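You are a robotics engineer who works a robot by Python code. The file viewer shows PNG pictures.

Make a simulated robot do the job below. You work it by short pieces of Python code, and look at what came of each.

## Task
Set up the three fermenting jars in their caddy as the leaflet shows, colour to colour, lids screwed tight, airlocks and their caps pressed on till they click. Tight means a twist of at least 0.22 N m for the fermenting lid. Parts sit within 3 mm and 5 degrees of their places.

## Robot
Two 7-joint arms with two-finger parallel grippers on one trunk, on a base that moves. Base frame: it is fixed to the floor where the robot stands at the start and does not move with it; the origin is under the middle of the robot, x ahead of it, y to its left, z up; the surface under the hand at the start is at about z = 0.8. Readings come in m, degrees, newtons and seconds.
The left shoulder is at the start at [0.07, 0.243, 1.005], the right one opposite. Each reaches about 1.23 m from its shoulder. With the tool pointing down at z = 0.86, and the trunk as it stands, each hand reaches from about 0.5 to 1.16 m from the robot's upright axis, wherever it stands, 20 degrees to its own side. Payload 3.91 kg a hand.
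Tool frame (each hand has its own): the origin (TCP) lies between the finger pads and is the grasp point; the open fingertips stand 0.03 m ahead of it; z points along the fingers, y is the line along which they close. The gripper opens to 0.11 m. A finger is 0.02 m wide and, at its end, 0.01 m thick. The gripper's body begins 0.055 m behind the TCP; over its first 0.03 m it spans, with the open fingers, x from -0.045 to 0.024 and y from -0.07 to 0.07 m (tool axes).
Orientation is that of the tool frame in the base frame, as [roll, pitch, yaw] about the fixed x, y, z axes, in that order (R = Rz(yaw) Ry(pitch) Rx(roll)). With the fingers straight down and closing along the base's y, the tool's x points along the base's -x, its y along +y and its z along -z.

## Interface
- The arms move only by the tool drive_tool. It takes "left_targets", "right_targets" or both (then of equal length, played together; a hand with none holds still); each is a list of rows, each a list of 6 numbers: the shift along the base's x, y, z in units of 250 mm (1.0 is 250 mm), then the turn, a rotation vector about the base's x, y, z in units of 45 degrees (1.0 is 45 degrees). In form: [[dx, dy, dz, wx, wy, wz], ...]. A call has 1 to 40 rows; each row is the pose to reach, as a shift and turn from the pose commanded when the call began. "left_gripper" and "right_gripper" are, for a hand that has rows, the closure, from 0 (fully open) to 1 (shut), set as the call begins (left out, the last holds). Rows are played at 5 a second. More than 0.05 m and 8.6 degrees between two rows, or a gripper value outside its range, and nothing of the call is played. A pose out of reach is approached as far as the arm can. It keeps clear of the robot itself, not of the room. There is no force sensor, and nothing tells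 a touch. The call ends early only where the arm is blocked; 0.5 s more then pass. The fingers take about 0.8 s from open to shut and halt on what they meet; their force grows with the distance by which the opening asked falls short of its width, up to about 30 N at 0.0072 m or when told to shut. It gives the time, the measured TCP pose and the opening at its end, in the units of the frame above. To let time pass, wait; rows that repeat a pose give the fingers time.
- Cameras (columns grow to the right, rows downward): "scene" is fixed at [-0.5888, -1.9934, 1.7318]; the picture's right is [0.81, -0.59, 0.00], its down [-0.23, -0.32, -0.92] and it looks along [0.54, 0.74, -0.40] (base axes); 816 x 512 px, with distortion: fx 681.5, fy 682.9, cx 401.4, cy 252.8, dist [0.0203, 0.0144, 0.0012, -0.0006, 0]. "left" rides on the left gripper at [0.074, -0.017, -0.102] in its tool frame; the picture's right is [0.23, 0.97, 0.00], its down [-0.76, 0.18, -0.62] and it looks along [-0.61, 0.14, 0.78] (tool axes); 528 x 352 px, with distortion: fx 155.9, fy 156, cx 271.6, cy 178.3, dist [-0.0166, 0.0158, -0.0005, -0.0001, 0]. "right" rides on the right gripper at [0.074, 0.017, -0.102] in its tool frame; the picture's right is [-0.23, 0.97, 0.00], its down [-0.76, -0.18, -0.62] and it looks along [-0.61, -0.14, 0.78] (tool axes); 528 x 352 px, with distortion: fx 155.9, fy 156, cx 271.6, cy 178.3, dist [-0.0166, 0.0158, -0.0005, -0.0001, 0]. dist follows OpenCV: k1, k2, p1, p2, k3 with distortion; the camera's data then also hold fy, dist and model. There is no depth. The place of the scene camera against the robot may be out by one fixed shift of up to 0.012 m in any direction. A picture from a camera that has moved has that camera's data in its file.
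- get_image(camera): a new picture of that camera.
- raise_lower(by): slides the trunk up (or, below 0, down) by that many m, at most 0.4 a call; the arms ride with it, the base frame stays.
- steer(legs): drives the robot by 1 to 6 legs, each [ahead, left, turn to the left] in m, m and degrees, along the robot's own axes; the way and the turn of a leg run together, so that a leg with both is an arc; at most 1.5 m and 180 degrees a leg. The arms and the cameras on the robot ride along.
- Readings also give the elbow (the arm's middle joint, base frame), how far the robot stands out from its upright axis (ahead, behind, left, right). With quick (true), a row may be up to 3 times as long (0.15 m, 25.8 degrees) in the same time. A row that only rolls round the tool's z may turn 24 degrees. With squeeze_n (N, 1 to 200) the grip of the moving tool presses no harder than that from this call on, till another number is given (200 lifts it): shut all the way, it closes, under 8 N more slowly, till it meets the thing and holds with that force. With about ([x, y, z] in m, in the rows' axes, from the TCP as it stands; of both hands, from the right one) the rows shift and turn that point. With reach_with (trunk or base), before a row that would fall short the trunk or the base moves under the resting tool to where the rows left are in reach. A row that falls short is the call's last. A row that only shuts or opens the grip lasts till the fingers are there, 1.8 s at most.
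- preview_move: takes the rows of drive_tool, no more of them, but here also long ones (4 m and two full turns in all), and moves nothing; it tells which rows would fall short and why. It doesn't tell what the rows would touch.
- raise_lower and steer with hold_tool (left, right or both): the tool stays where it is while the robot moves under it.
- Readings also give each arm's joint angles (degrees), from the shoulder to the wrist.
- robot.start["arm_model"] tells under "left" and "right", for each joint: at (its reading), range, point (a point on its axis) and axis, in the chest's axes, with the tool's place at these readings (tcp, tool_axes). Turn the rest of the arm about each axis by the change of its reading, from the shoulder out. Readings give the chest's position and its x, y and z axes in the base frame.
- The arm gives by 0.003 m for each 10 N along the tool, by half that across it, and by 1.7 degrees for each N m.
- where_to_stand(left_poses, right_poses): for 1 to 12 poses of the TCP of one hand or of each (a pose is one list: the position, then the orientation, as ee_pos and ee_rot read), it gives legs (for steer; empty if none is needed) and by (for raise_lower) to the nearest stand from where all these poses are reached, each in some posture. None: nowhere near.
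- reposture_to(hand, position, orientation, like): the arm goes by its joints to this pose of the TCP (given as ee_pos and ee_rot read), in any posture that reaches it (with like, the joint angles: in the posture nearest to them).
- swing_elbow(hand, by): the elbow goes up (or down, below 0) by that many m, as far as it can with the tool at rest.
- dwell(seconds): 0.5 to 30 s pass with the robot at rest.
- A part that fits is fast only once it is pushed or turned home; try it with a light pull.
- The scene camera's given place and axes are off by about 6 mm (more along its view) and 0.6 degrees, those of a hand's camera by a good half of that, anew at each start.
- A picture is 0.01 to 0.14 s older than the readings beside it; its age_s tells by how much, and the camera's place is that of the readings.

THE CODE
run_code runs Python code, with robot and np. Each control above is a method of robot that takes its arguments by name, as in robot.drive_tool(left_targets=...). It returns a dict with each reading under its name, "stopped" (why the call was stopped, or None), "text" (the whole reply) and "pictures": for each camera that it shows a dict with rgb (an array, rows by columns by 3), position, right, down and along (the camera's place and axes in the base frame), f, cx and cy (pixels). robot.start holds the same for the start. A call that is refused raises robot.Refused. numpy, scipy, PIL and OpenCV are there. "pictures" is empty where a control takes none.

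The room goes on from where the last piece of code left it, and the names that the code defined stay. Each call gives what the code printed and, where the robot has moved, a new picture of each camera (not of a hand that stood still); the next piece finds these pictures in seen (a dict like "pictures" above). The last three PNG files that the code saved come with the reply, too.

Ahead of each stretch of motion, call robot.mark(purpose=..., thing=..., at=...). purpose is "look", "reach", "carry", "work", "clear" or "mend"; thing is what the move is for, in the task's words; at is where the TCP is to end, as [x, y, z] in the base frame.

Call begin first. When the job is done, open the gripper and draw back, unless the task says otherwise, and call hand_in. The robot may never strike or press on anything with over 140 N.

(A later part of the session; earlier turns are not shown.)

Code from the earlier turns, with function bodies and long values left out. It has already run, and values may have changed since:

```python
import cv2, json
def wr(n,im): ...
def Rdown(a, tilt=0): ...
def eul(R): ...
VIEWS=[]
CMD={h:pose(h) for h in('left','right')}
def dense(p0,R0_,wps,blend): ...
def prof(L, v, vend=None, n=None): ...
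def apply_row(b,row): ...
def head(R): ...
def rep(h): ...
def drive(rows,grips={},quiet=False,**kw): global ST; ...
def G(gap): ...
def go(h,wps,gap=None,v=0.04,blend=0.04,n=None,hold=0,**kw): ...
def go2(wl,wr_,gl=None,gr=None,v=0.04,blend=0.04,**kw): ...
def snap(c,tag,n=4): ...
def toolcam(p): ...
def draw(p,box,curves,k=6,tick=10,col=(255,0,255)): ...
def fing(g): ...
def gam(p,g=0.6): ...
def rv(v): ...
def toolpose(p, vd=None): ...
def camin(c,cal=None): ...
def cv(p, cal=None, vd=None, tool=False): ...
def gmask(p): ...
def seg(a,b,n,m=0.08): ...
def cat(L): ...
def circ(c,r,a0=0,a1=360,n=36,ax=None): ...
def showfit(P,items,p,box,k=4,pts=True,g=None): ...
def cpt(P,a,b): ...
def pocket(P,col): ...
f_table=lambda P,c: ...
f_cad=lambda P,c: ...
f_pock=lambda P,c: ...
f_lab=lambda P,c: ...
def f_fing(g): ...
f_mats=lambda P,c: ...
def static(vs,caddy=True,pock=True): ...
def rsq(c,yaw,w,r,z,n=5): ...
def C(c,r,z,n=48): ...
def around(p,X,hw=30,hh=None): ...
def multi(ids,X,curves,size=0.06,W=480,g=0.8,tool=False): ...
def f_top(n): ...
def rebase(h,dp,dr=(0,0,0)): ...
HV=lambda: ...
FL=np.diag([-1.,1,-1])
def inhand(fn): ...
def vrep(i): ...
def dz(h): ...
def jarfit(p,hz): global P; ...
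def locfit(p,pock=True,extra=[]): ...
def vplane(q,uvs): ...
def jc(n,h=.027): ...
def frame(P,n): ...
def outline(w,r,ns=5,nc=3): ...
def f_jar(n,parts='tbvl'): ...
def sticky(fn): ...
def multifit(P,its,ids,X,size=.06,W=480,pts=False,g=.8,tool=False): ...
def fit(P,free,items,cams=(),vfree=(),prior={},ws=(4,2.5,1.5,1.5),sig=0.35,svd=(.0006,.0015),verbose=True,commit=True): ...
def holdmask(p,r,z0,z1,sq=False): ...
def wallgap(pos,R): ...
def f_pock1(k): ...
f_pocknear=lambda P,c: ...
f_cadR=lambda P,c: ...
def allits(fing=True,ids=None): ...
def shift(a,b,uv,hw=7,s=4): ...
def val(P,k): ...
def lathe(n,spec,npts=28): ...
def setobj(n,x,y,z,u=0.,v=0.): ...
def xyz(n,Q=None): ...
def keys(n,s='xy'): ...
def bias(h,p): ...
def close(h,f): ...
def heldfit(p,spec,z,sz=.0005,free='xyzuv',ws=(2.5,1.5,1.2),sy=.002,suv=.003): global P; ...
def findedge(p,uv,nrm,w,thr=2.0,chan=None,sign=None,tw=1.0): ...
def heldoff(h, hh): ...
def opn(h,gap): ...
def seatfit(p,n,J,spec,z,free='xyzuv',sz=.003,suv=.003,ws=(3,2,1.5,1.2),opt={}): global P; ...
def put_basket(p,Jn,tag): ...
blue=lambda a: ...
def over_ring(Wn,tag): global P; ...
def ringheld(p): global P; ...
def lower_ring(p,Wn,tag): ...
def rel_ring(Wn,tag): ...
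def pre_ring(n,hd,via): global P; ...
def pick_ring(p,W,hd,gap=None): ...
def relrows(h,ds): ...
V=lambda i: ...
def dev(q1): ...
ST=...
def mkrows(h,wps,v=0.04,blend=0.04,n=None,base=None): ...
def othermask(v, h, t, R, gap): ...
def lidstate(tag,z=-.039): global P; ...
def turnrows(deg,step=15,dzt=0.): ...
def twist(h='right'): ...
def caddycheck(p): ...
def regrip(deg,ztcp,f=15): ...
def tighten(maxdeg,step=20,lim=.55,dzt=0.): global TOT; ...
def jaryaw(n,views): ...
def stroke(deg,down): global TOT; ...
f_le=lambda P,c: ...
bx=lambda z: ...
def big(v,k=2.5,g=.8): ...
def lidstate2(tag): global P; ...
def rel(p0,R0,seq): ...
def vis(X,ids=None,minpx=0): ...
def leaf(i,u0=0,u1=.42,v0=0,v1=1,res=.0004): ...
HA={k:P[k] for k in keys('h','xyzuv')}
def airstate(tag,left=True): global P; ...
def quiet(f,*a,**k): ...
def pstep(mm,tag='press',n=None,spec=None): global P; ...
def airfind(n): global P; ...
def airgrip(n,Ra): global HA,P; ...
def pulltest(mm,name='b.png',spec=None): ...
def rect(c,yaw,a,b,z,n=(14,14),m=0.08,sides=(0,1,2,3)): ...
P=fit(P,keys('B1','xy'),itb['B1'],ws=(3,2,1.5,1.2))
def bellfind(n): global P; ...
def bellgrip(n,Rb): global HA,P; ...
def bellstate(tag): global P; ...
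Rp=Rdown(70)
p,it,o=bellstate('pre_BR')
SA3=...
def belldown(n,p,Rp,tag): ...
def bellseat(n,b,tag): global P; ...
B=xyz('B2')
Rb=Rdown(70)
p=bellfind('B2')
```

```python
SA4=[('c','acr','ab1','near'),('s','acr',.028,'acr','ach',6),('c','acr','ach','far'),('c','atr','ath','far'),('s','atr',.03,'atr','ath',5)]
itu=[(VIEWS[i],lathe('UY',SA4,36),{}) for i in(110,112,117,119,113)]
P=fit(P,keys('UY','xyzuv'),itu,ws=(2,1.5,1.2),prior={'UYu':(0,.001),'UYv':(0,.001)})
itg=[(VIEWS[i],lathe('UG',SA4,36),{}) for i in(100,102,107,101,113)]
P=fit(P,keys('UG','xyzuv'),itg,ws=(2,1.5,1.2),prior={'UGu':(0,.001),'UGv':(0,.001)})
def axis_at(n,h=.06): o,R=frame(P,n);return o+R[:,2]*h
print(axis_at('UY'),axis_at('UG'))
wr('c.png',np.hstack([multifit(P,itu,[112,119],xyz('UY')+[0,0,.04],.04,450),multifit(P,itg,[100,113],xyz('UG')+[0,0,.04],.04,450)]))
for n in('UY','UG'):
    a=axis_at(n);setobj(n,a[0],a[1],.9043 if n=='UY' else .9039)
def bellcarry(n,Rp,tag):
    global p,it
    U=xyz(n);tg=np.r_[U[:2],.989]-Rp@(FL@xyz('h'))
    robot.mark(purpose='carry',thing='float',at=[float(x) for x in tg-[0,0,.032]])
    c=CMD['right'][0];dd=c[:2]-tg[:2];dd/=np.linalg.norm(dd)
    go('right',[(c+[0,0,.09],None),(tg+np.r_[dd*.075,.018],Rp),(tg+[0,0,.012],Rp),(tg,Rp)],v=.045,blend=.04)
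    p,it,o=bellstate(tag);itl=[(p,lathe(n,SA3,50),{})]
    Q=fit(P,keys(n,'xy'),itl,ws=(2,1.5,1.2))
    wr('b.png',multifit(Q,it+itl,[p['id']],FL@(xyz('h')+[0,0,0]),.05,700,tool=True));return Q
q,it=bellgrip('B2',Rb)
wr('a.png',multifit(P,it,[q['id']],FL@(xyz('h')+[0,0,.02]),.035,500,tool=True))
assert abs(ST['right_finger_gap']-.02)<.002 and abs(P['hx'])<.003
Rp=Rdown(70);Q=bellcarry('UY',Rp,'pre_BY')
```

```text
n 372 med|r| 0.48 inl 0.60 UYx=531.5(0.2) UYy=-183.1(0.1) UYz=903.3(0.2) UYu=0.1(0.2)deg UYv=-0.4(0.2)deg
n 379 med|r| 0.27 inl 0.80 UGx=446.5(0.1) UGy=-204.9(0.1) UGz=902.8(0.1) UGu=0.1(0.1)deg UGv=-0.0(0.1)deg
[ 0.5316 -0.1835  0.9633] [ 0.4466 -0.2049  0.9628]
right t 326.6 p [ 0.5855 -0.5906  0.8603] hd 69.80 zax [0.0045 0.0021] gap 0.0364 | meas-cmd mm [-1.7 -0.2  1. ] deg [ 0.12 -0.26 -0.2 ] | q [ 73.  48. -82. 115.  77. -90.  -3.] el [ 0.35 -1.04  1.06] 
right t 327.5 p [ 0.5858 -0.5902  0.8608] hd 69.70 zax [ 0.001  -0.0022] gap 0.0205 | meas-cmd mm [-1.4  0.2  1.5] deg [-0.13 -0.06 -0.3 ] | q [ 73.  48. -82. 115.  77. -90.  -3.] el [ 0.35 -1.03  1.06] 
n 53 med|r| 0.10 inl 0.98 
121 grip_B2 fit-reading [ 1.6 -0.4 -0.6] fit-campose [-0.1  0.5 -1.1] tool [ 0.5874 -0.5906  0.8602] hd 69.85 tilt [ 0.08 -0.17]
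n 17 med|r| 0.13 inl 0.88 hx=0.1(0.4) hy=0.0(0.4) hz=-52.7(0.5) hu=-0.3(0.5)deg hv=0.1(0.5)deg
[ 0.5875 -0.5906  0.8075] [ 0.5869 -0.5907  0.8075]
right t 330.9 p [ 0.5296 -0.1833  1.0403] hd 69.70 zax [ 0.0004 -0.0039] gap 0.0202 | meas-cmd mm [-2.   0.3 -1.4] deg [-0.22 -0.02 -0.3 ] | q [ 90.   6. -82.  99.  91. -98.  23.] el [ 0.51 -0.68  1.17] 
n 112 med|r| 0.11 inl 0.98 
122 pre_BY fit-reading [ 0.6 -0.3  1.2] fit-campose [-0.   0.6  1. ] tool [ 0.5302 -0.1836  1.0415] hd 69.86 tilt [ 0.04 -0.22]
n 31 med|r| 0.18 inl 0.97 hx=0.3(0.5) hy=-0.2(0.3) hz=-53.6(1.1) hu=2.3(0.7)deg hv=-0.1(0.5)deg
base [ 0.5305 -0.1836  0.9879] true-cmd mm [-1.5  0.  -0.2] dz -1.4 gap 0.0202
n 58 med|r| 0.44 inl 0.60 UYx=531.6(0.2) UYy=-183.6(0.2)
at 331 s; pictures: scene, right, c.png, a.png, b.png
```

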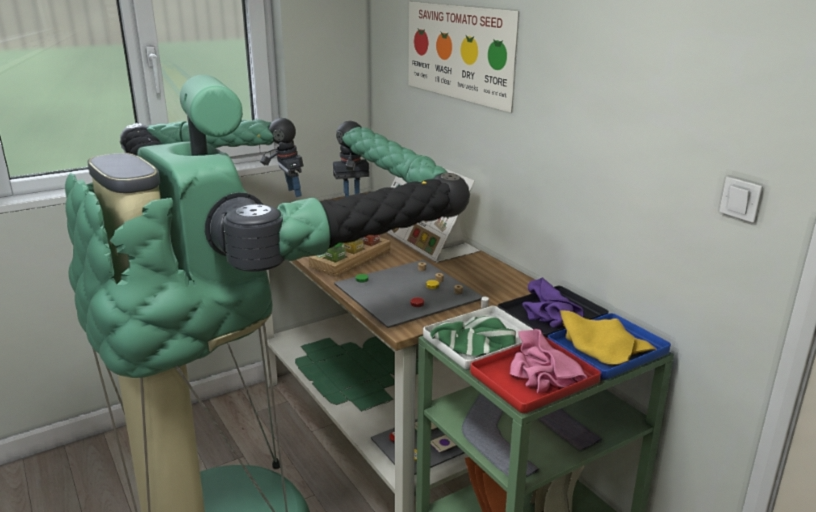

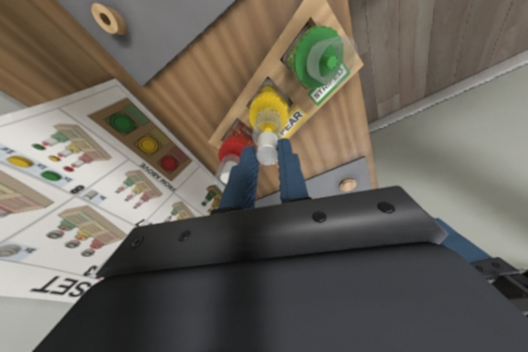

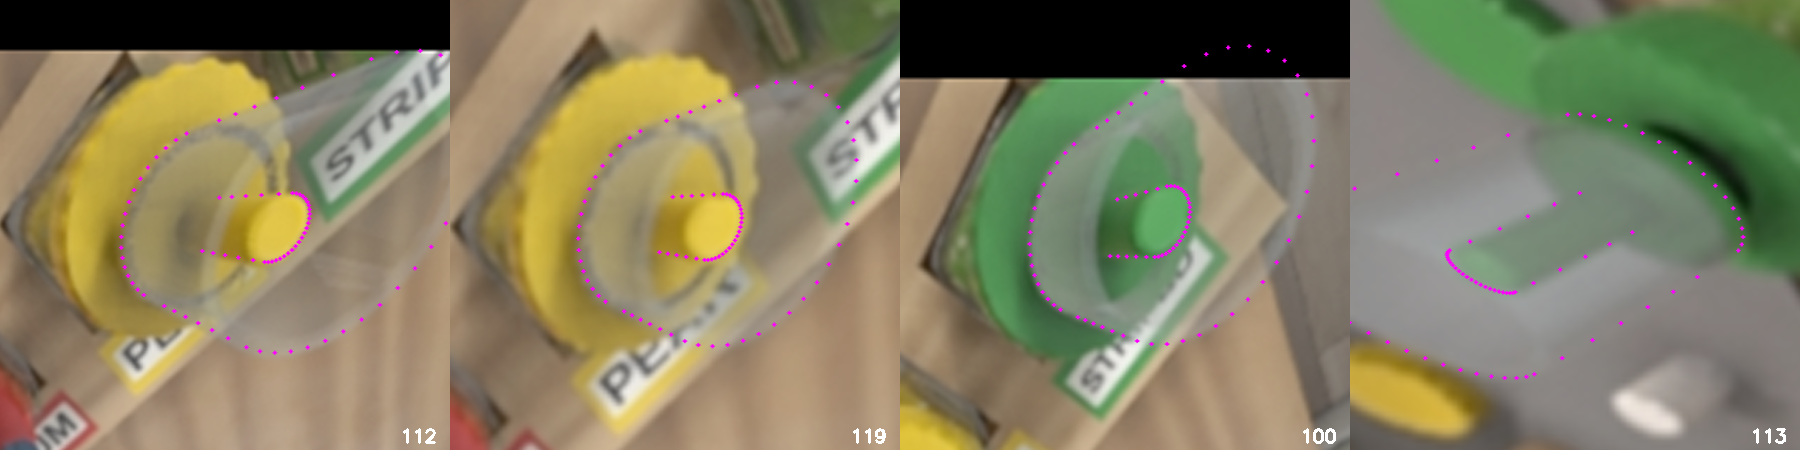

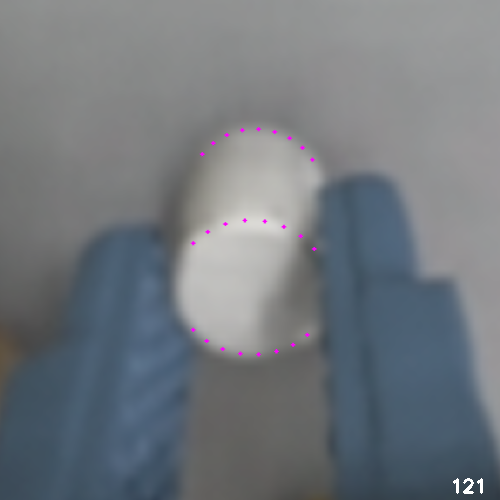

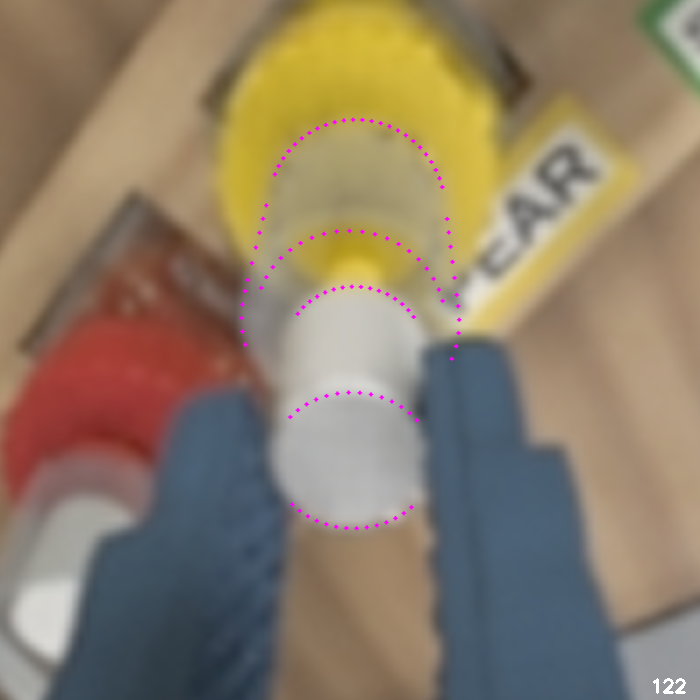

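```python
def belldown(n,p,Rp,tag):
    t,R=toolpose(p);U=xyz(n);o=t+R@(FL@np.array([HA['hx'],HA['hy'],HA['hz']]));d=(U[:2]-o[:2])*.6;print('shift',d*1e3)
    c=CMD['right'][0];zt=U[2]+P['ach']+.0017+.030-c[2]
    go('right',[(c+np.r_[d,-.008],Rp),(c+np.r_[d,zt],Rp)],v=.01,blend=.003)
    q,it,o=bellstate(tag);t,R=toolpose(q);e=np.linalg.norm(o[:2]-U[:2]);print('tcp',t,'axis',U,'off %.1f'%(e*1e3))
    wr('b.png',multifit(P,it+[(q,lathe(n,SA3,36),{})],[q['id']],FL@(xyz('h')+[0,0,0]),.05,700,tool=True));return q,e
q,e=belldown('UY',p,Rp,'in_BY')
if e<.0012 and abs(P['hz']-HA['hz'])<.002:
    robot.mark(purpose='clear',thing='float',at=[float(x) for x in CMD['right'][0]])
    opn('right',.040);q,Q=bellseat('UY','FY','rel_BY')
```

```text
shift [0.8493 0.1035]
right t 332.4 p [ 0.5324 -0.1835  1.0098] hd 69.70 zax [ 0.0004 -0.0039] gap 0.0202 | meas-cmd mm [-0.1 -0.   0.8] deg [-0.22 -0.02 -0.3 ] | q [ 88.   6. -84. 100.  89. -96.  23.] el [ 0.51 -0.68  1.16] 
n 101 med|r| 0.09 inl 1.00 
123 in_BY fit-reading [ 0.  -0.4 -0.1] fit-campose [-0.2  0.4  0.8] tool [ 0.5324 -0.1839  1.0097] hd 69.87 tilt [-0.05 -0.26]
n 32 med|r| 0.24 inl 1.00 hx=0.3(0.5) hy=-0.1(0.3) hz=-53.6(1.1) hu=2.3(0.6)deg hv=-0.0(0.5)deg
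base [ 0.5326 -0.184   0.9562] true-cmd mm [-0.1 -0.4  0.8] dz 0.8 gap 0.0202
tcp [ 0.5324 -0.1839  1.0097] axis [ 0.5316 -0.1835  0.9043] off 1.0
n 104 med|r| 0.08 inl 1.00 
124 rel_BY fit-reading [ 0.  -0.6  0.1] fit-campose [-0.1  0.4  0.9] tool [ 0.5321 -0.1838  1.0095] hd 69.88 tilt [-0.11 -0.29]
n 42 med|r| 0.51 inl 0.67 UYx=532.2(0.2) UYy=-183.3(0.2)
n 62 med|r| 0.13 inl 0.92 FYx=531.2(0.2) FYy=-184.4(0.2) FYu=-0.4(0.6)deg FYv=0.1(0.6)deg
at 333 s; pictures: scene, right, b.png, a.png
```

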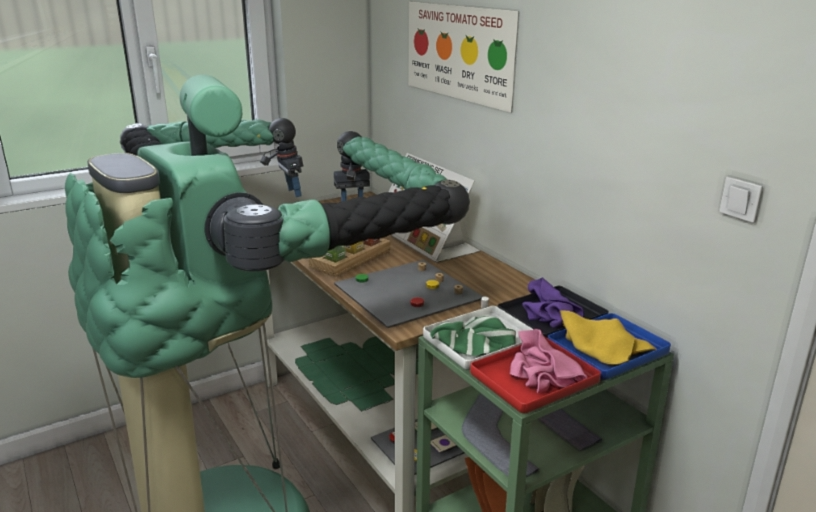

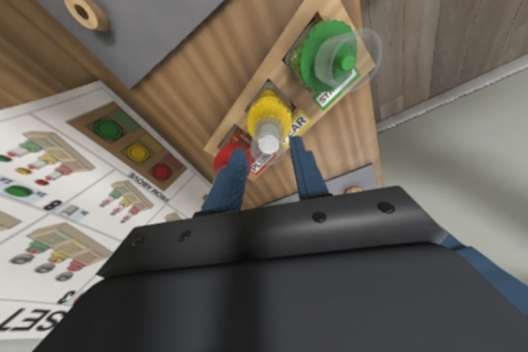

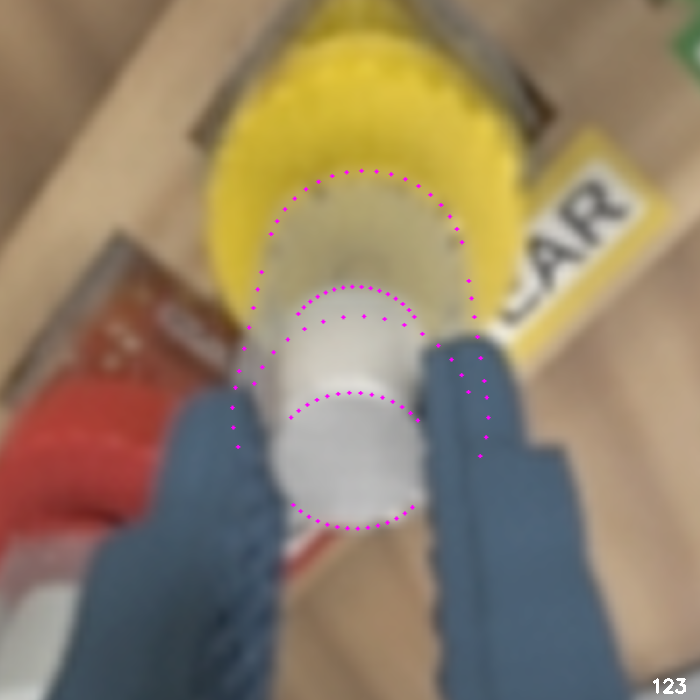

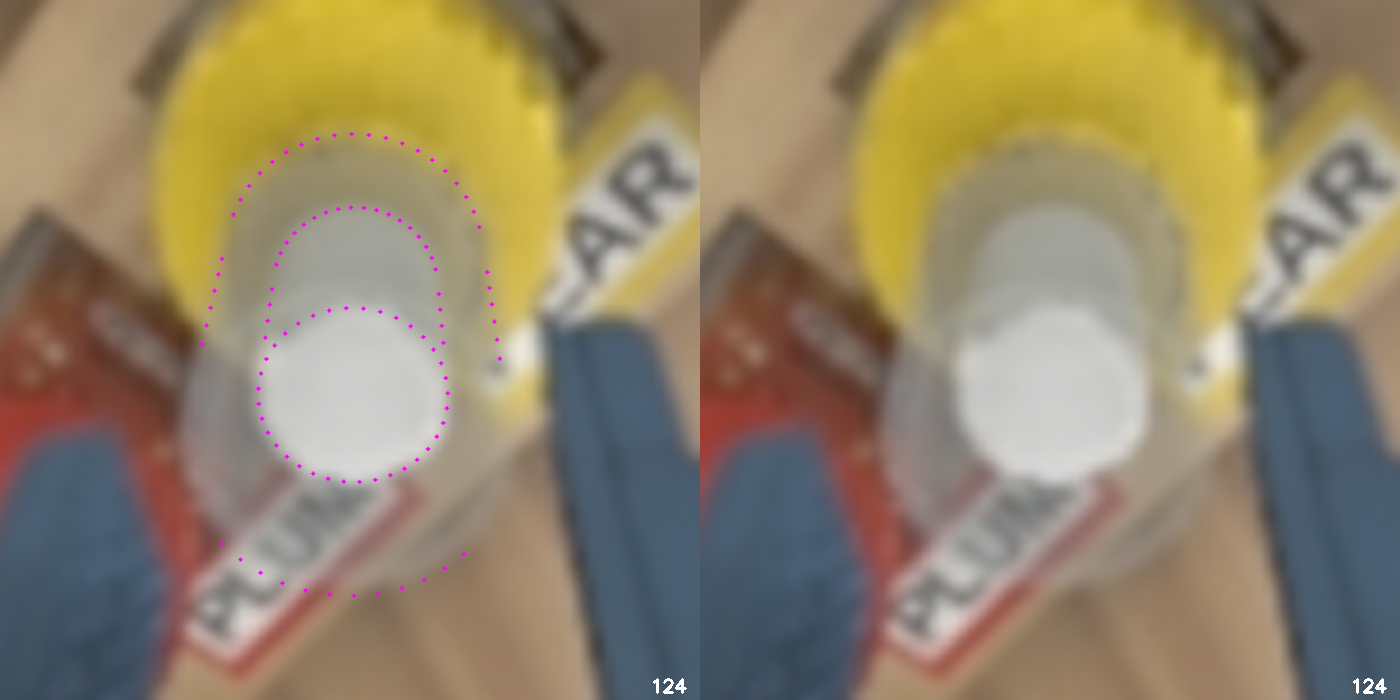

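```python
P.update(UYx=.5318,UYy=-.1834)
B=xyz('B3');Rb=Rdown(85)
robot.mark(purpose='reach',thing='float',at=[float(x) for x in B+[0,0,.0515]])
go('right',[(CMD['right'][0]+[0,-.003,.035],None),(CMD['right'][0]+[.02,-.08,.03],None),(B+[-.01,.045,.14],Rb),(B+[0,0,.082],Rb)],v=.045,blend=.03)
p=bellfind('B3')
```

```text
right t 336.7 p [ 0.6592 -0.701   0.882 ] hd 85.10 zax [ 0.0014 -0.0036] gap 0.0403 | meas-cmd mm [-0.  -0.7  0. ] deg [-0.21 -0.08  0.1 ] | q [ 79.  53. -85. 106.  82. -88. -33.] el [ 0.32 -1.07  1.1 ] 
n 43 med|r| 0.06 inl 1.00 
125 pre_B3 fit-reading [ 0.2  0.7 -0.3] fit-campose [-1.   1.   1.1] tool [ 0.6594 -0.7003  0.8817] hd 85.10 tilt [ 0.04 -0.17]
n 53 med|r| 0.20 inl 0.81 B3x=659.4(0.1) B3y=-700.6(0.2)
[ 0.6592 -0.7003  0.8   ] [ 0.6594 -0.7006  0.8   ] bias [ 0.0002 -0.0001 -0.0003]
at 337 s; pictures: scene, right, a.png
```

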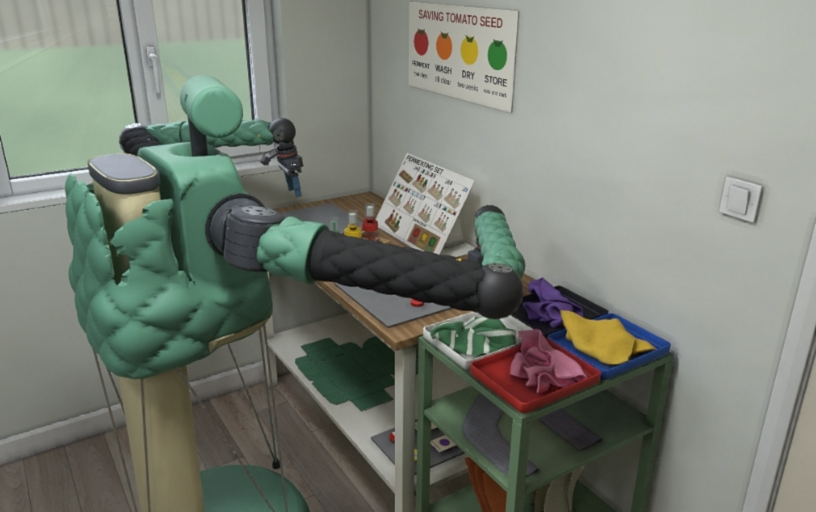

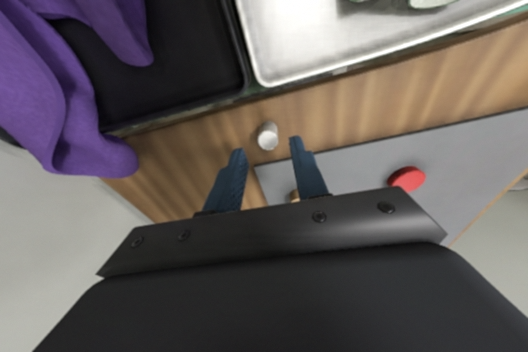

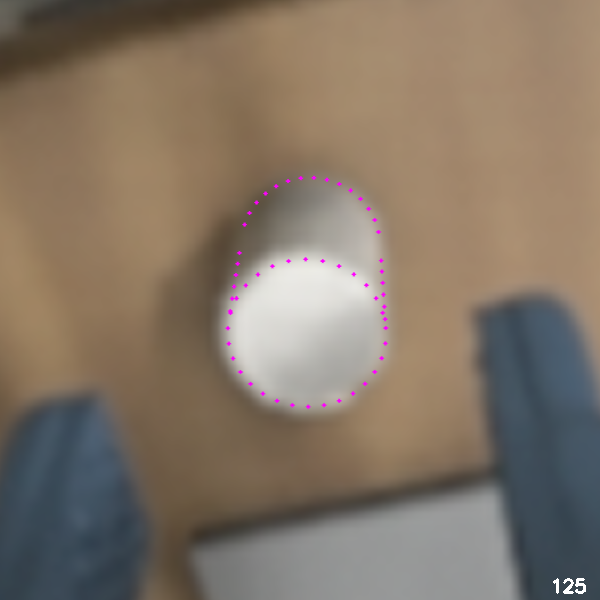

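```python
q,it=bellgrip('B3',Rb)
wr('a.png',multifit(P,it,[q['id']],FL@(xyz('h')+[0,0,.02]),.035,500,tool=True))
assert abs(ST['right_finger_gap']-.02)<.002 and abs(P['hx'])<.003
Rp=Rdown(70);Q=bellcarry('UG',Rp,'pre_BG');print(xyz('UG'))
```

```text
right t 337.8 p [ 0.6594 -0.7015  0.8513] hd 85.10 zax [-0.0004 -0.0052] gap 0.0362 | meas-cmd mm [ 0.1 -1.  -0.4] deg [-0.3   0.03  0.1 ] | q [ 78.  53. -87. 105.  81. -86. -33.] el [ 0.32 -1.07  1.09] 
right t 339.2 p [ 0.6584 -0.7018  0.8521] hd 85.10 zax [-0.0003 -0.0035] gap 0.0202 | meas-cmd mm [-0.9 -1.3  0.4] deg [-0.2   0.02  0.1 ] | q [ 78.  53. -87. 105.  81. -86. -33.] el [ 0.32 -1.07  1.09] 
n 28 med|r| 0.08 inl 1.00 
126 grip_B3 fit-reading [ 0.6  0.4 -0.3] fit-campose [-0.5  0.5  0.9] tool [ 0.659  -0.7014  0.8518] hd 85.12 tilt [-0.05 -0.17]
n 17 med|r| 0.37 inl 0.71 hx=0.0(0.4) hy=-0.2(0.3) hz=-51.8(0.5) hu=-0.1(0.5)deg hv=0.1(0.5)deg
[ 0.6592 -0.7016  0.8001] [ 0.6594 -0.7006  0.8   ]
right t 343.2 p [ 0.445  -0.2041  1.0403] hd 70.20 zax [-0.  0.] gap 0.0198 | meas-cmd mm [-1.4  0.8 -0.5] deg [0.  0.  0.2] | q [ 90.   8. -82. 111.  92. -97.  33.] el [ 0.51 -0.7   1.17] 
n 110 med|r| 0.07 inl 0.95 
127 pre_BG fit-reading [ 1.3 -0.7  0.3] fit-campose [-0.3 -0.   0.1] tool [ 0.4463 -0.2048  1.0406] hd 70.25 tilt [0.04 0.07]
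n 30 med|r| 0.10 inl 0.97 hx=0.5(0.5) hy=-0.1(0.3) hz=-52.5(1.1) hu=2.3(0.7)deg hv=0.1(0.5)deg
base [ 0.4465 -0.2044  0.9882] true-cmd mm [-0.1  0.  -0.2] dz -0.5 gap 0.0198
n 59 med|r| 0.30 inl 0.85 UGx=446.6(0.2) UGy=-205.4(0.2)
[ 0.4466 -0.2049  0.9039]
at 343 s; pictures: scene, right, a.png, b.png
```

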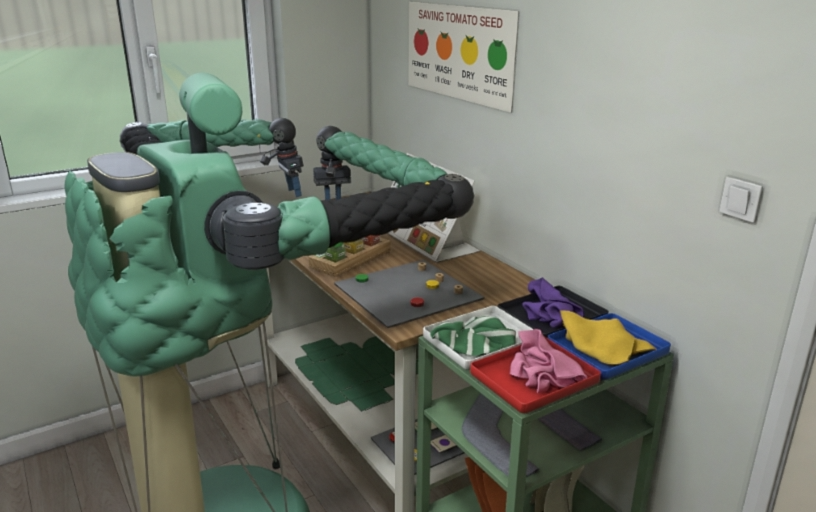

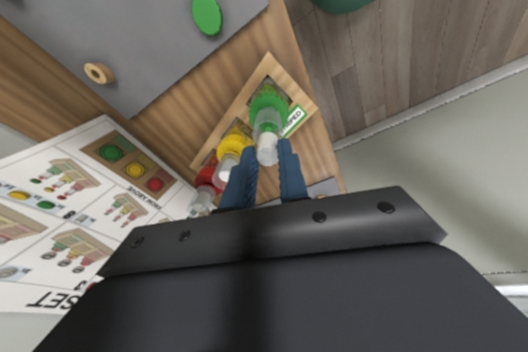

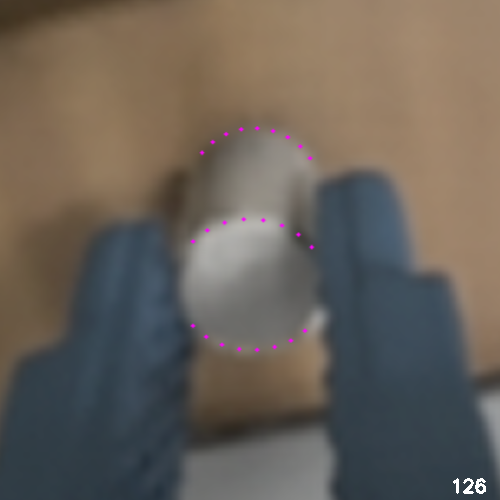

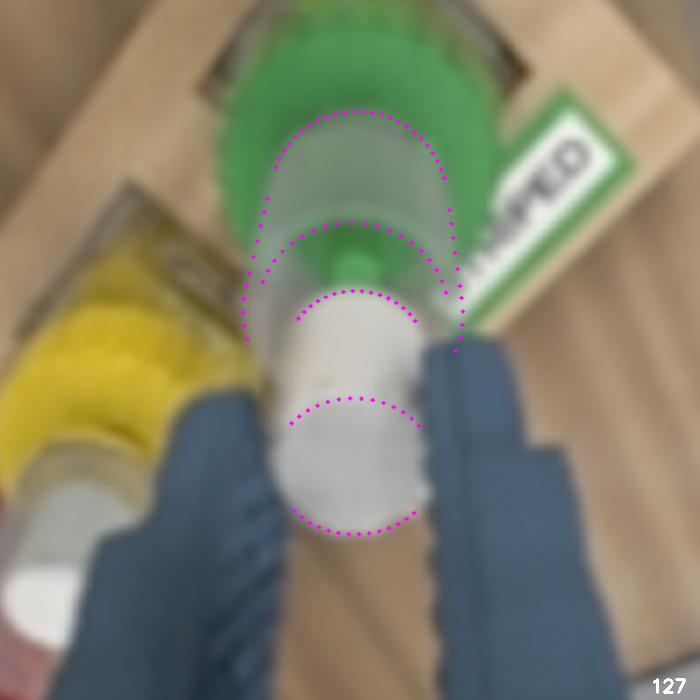

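```python
P.update(UGy=-.2051)
q,e=belldown('UG',p,Rp,'in_BG')
if e<.0013 and abs(P['hz']-HA['hz'])<.002:
    robot.mark(purpose='clear',thing='float',at=[float(x) for x in CMD['right'][0]])
    opn('right',.040);q,Q=bellseat('UG','FG','rel_BG')
    pl=snap('left','floatsL');locfit(pl,False)
    SF=[('s','br',.002,'br','bh',5),('c','br','bh','far'),('c','br',0.,'near')]
    its=[(pl,lathe(n,SF,30),{}) for n in('FG',)]+[(q,lathe('FG',[('c','br','bh','all'),('c','br',0.,'near')],36),{})]
    Q=fit(Q,keys('FG','xyzuv'),its,ws=(2,1.5,1.2))
    wr('c.png',multifit(Q,its,[pl['id']],np.r_[.48,-.195,.94],.09,800))
```

```text
shift [ 0.061  -0.1502]
right t 344.7 p [ 0.4463 -0.2052  1.0075] hd 70.20 zax [ 0.0016 -0.0006] gap 0.0198 | meas-cmd mm [-0.2 -0.2 -1.1] deg [-0.03 -0.09  0.2 ] | q [ 89.   8. -85. 111.  90. -95.  33.] el [ 0.51 -0.7   1.16] 
n 97 med|r| 0.09 inl 0.99 
128 in_BG fit-reading [0.5 0.2 0.8] fit-campose [0.1 0.2 0.7] tool [ 0.4468 -0.205   1.0083] hd 70.24 tilt [ 0.06 -0.01]
n 29 med|r| 0.17 inl 0.72 hx=-0.1(0.5) hy=-0.1(0.3) hz=-51.2(1.2) hu=1.1(1.1)deg hv=-0.0(0.6)deg
base [ 0.447  -0.2051  0.9571] true-cmd mm [ 0.3 -0.  -0.3] dz -1.1 gap 0.0198
tcp [ 0.4468 -0.205   1.0083] axis [ 0.4466 -0.2051  0.9039] off 0.3
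n 104 med|r| 0.08 inl 0.98 
129 rel_BG fit-reading [-0.1 -0.1  0.5] fit-campose [0.  0.9 1. ] tool [ 0.4461 -0.2051  1.0093] hd 70.23 tilt [-0.04 -0.02]
n 44 med|r| 0.25 inl 0.80 UGx=447.3(0.2) UGy=-205.2(0.2)
n 62 med|r| 0.14 inl 0.97 FGx=446.1(0.2) FGy=-205.1(0.2) FGu=-0.1(0.6)deg FGv=0.8(0.6)deg
n 199 med|r| 0.15 inl 0.87 
130 floatsL fit-reading [-1.4 -0.   0.8] fit-campose [-0.1  1.3 -0.2] tool [0.4295 0.0303 1.0302] hd -9.91 tilt [ 7.87 -1.48]
n 99 med|r| 0.15 inl 0.88 FGx=446.3(0.2) FGy=-204.9(0.2) FGz=936.9(0.2) FGu=-0.1(0.5)deg FGv=0.9(0.6)deg
at 345 s; pictures: scene, right, b.png, a.png, c.png
```

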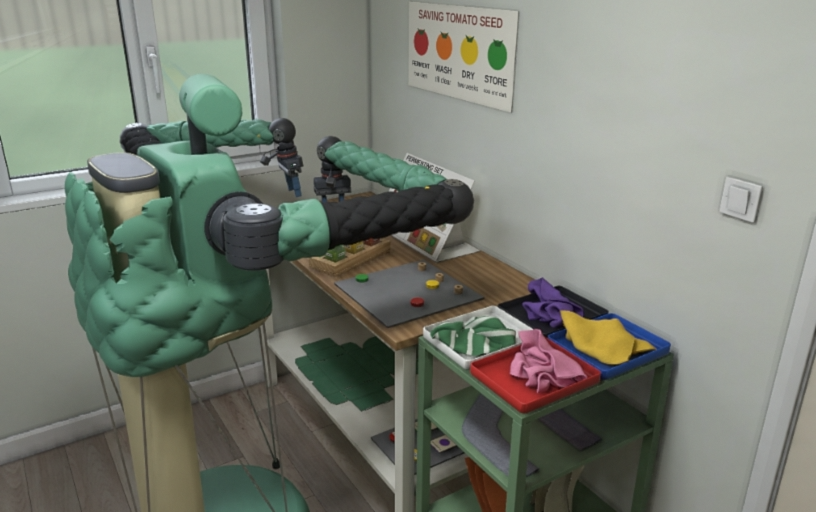

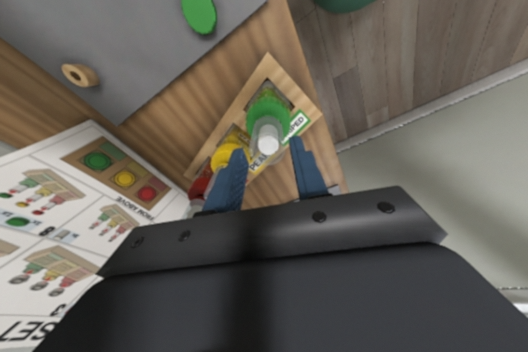

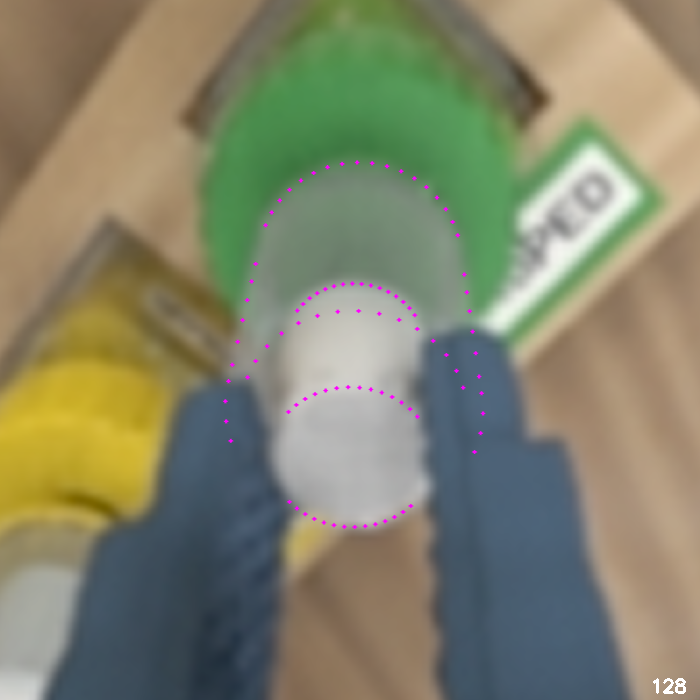

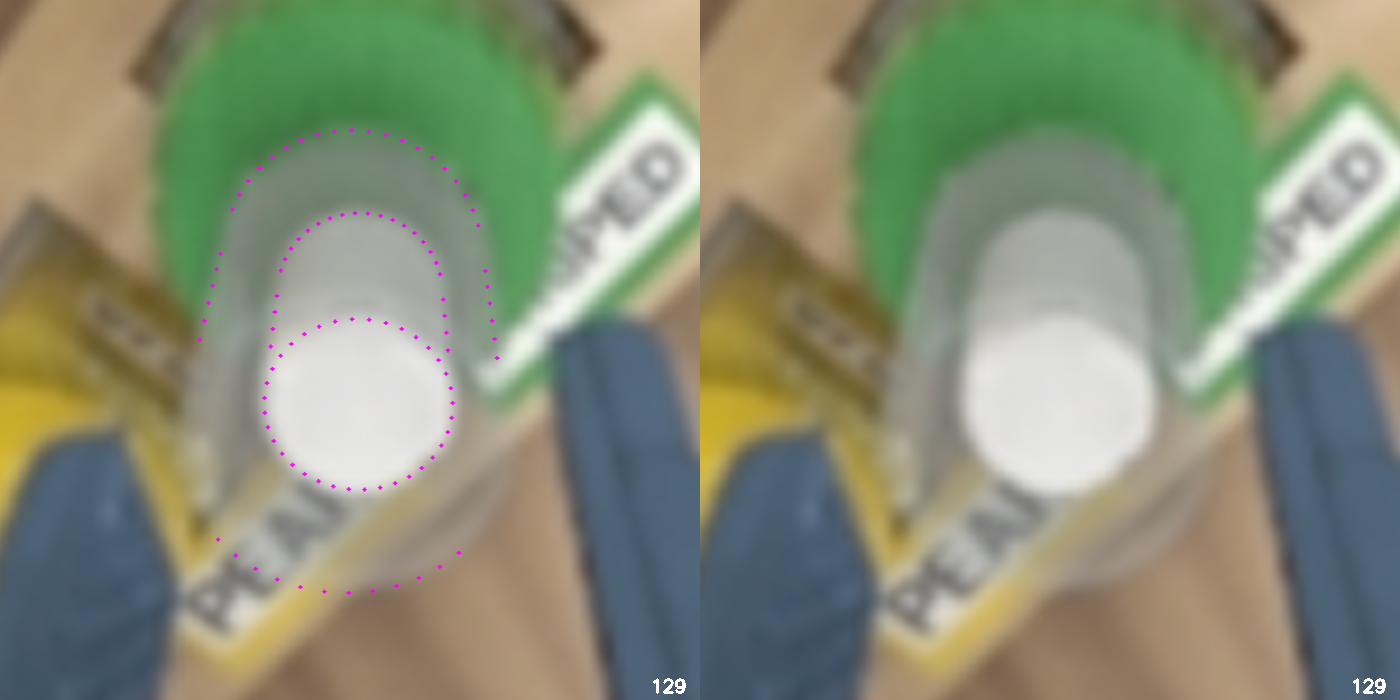

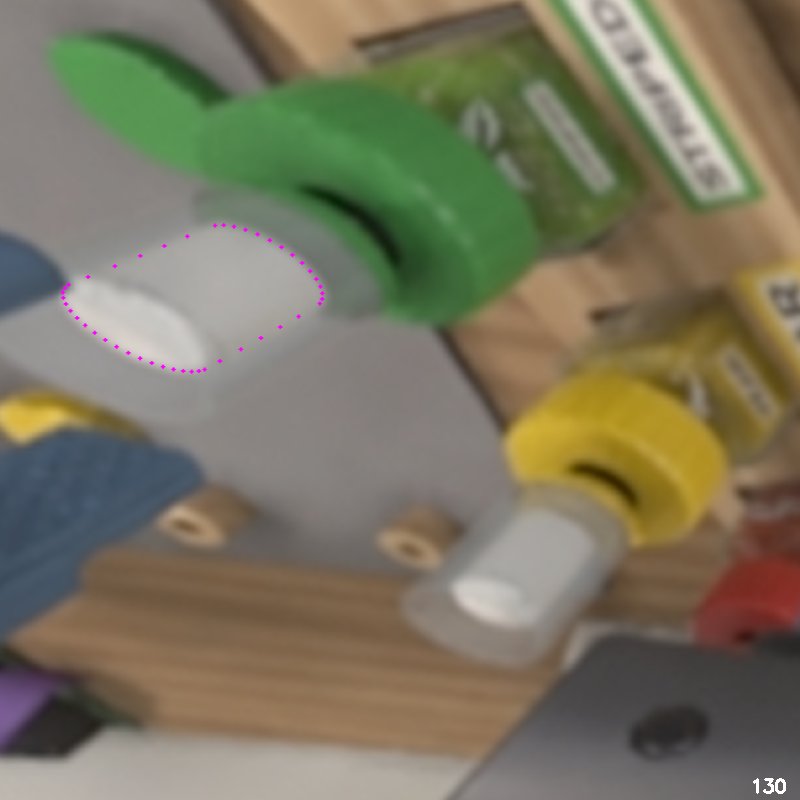

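```python
P.update(UGx=.4468,UGy=-.2051)
K=xyz('KG');Rk=Rdown(70)
robot.mark(purpose='reach',thing='green cap',at=[float(x) for x in K+[0,0,.032]])
go('right',[(CMD['right'][0]+[0,-.004,.03],None),(np.r_[K[0],K[1]+.012,1.02],Rk),(K+[0,0,.06],Rk)],gap=.058,v=.04,blend=.04)
SK2=[('c','kr','kh','all'),('c','kr',0.,'near')]
def capfind(n):
    global P
    p=snap('right','pre_'+n);t,R=locfit(p,False);it=[(p,lathe(n,SK2,40),{})];A0=xyz(n)
    P=fit(P,keys(n,'xy'),it,ws=(2,1.5,1.2,1.2));print(A0,xyz(n),'bias',bias('right',p))
    wr('a.png',multifit(P,it,[p['id']],xyz(n)+[0,0,.01],.045,600));return p
p=capfind('KG')
```

```text
right t 347.9 p [ 0.4596 -0.3475  0.8675] hd 70.20 zax [-0.0006 -0.0016] gap 0.0577 | meas-cmd mm [-0.7 -1.8  0. ] deg [-0.09  0.03  0.2 ] | q [ 79.  24. -92. 120.  78. -90.  26.] el [ 0.47 -0.85  1.07] 
n 31 med|r| 0.15 inl 0.94 
131 pre_KG fit-reading [-0.1  0.3 -0.2] fit-campose [-0.4  0.8 -0. ] tool [ 0.4595 -0.3472  0.8673] hd 70.19 tilt [-0.06 -0.01]
n 60 med|r| 0.25 inl 0.70 KGx=460.4(0.2) KGy=-345.9(0.1)
[ 0.4603 -0.3457  0.8075] [ 0.4604 -0.3459  0.8075] bias [-0.0008 -0.0015 -0.0002]
at 348 s; pictures: scene, right, a.png
```

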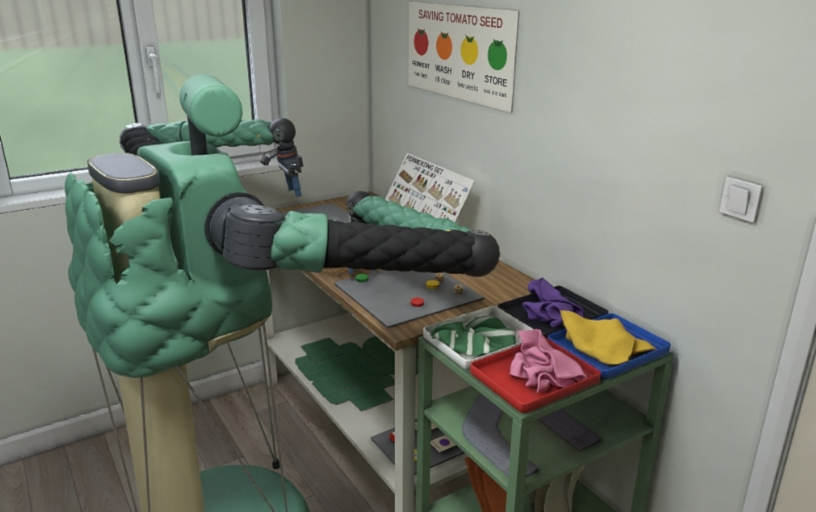

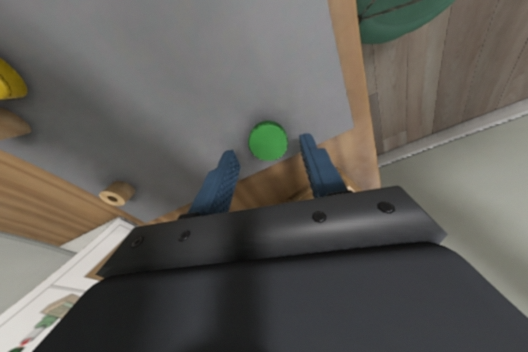

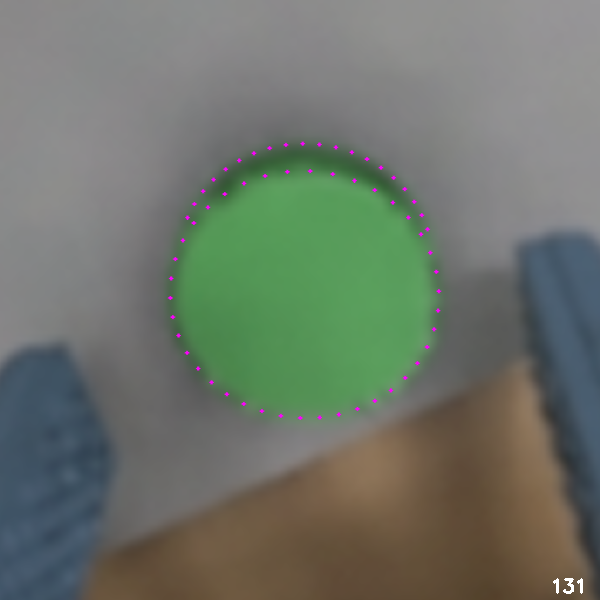

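```python
SKH=[('c','kr','kh',(-55,55)),('c','kr','kh',(125,235)),('c','kr',0.,(-55,55))]
def capgrip(n,Rk):
    global P,HA
    K=xyz(n);tg=K+[0,0,.0322]-bias('right',p)*[.6,.6,.5]
    go('right',[(tg,Rk)],gap=.054,v=.018)
    close('right',25)
    q=snap('right','grip_'+n);holdmask(q,.021,-.034,-.02);t,R=locfit(q,False)
    it=heldfit(q,SKH,K[2]-t[2],sz=.0004,sy=.0005,suv=.0005)
    print(t+R@(FL@xyz('h')),K);HA={k:P[k] for k in keys('h','xyzuv')};return q,it
def capstate(tag):
    global P
    p=snap('right',tag);holdmask(p,.021,-.035,-.02);t,R=locfit(p,False)
    P.update(HA);it=[(p,inhand(lathe('h',SKH,60)),{'tool':True})]
    P=fit(P,keys('h','xyzuv'),it,ws=(2.5,1.5,1.2),prior={'hz':(HA['hz'],.0015),'hx':(HA['hx'],.001),'hy':(0,.0005),'hu':(0,.004),'hv':(0,.001)})
    o=t+R@(FL@xyz('h'));print('base',o,'true-cmd mm',np.round((t-CMD['right'][0])*1e3,1),'dz %.1f'%dz('right'),'gap',ST['right_finger_gap'])
    return p,it,o
def capcarry(n,thing,Rp,tag,q):
    global p,it,o
    U=xyz(n);tg=np.r_[U[:2],.989]-Rp@(FL@xyz('h'))
    robot.mark(purpose='carry',thing=thing,at=[float(x) for x in tg-[0,0,.02]])
    c=CMD['right'][0];dd=c[:2]-tg[:2];L=np.linalg.norm(dd);dd/=L
    w=[(np.r_[c[:2],tg[2]+.018],Rp)] if L<.2 else [(c+[0,0,.09],None),(tg+np.r_[dd*.10,.018],Rp)]
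    go('right',w+[(tg+[0,0,.014],Rp),(tg,Rp)],v=.045,blend=.04)
    p,it,o=capstate(tag);itl=[(p,lathe(n,SA5,50),{})]
    Q=fit(P,keys(n,'xy'),itl,ws=(2,1.5,1.2));print(U)
    a=q['rgb'][115:185,232:302];b=p['rgb'][115:185,232:302]
    wr('b.png',np.hstack([multifit(Q,it+itl,[p['id']],FL@(xyz('h')+[0,0,-.01]),.05,560,tool=True),cv2.resize(np.hstack([a,b]),None,fx=8,fy=8,interpolation=cv2.INTER_CUBIC)]));return Q
SA5=[('c','acr','ab1','near'),('s','acr',.028,'acr','ach',8)]
q,it=capgrip('KG',Rk)
wr('a.png',multifit(P,it,[q['id']],FL@(xyz('h')+[0,0,.005]),.04,500,tool=True))
assert abs(ST['right_finger_gap']-.04)<.0025 and abs(P['hx'])<.003
Rp=Rdown(70);Q=capcarry('UG','green cap',Rp,'pre_KGJ',q)
```

```text
right t 348.9 p [ 0.4611 -0.3464  0.8404] hd 70.10 zax [-0.0006 -0.0016] gap 0.0541 | meas-cmd mm [ 0.2 -1.4  0.6] deg [-0.09  0.03  0.1 ] | q [ 78.  24. -93. 119.  76. -88.  26.] el [ 0.47 -0.85  1.06] 
right t 349.9 p [ 0.4609 -0.3467  0.8402] hd 70.10 zax [ 0. -0.] gap 0.0395 | meas-cmd mm [ 0.  -1.7  0.4] deg [-0.  -0.   0.1] | q [ 78.  24. -93. 120.  76. -88.  26.] el [ 0.47 -0.85  1.06] 
n 23 med|r| 0.11 inl 0.91 
132 grip_KG fit-reading [ 0.1  0.2 -0.5] fit-campose [0.1 1.4 0.3] tool [ 0.461  -0.3465  0.8397] hd 70.12 tilt [-0.08  0.12]
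n 23 med|r| 0.12 inl 1.00 hx=-0.4(0.2) hy=-0.1(0.2) hz=-32.1(0.4) hu=-0.0(0.3)deg hv=0.0(0.3)deg
[ 0.4609 -0.3468  0.8076] [ 0.4604 -0.3459  0.8075]
right t 352.5 p [ 0.4463 -0.2049  1.0205] hd 70.10 zax [-0.0006 -0.0016] gap 0.0389 | meas-cmd mm [-0.6 -0.2 -0.6] deg [-0.09  0.03  0.1 ] | q [ 89.   8. -84. 111.  91. -96.  33.] el [ 0.51 -0.7   1.16] 
n 95 med|r| 0.09 inl 0.99 
133 pre_KGJ fit-reading [-0.  -0.8 -0.4] fit-campose [-0.7 -0.2  0.9] tool [ 0.4463 -0.2057  1.0201] hd 70.17 tilt [-0.12 -0.07]
n 49 med|r| 0.15 inl 0.90 hx=-0.1(0.4) hy=-0.0(0.2) hz=-32.0(0.6) hu=-1.2(0.8)deg hv=0.1(0.5)deg
base [ 0.4462 -0.2059  0.9881] true-cmd mm [-0.6 -1.  -0.9] dz -0.6 gap 0.0389
n 26 med|r| 0.16 inl 0.96 UGx=447.3(0.2) UGy=-204.9(0.2)
[ 0.4468 -0.2051  0.9039]
at 353 s; pictures: scene, right, a.png, b.png
```

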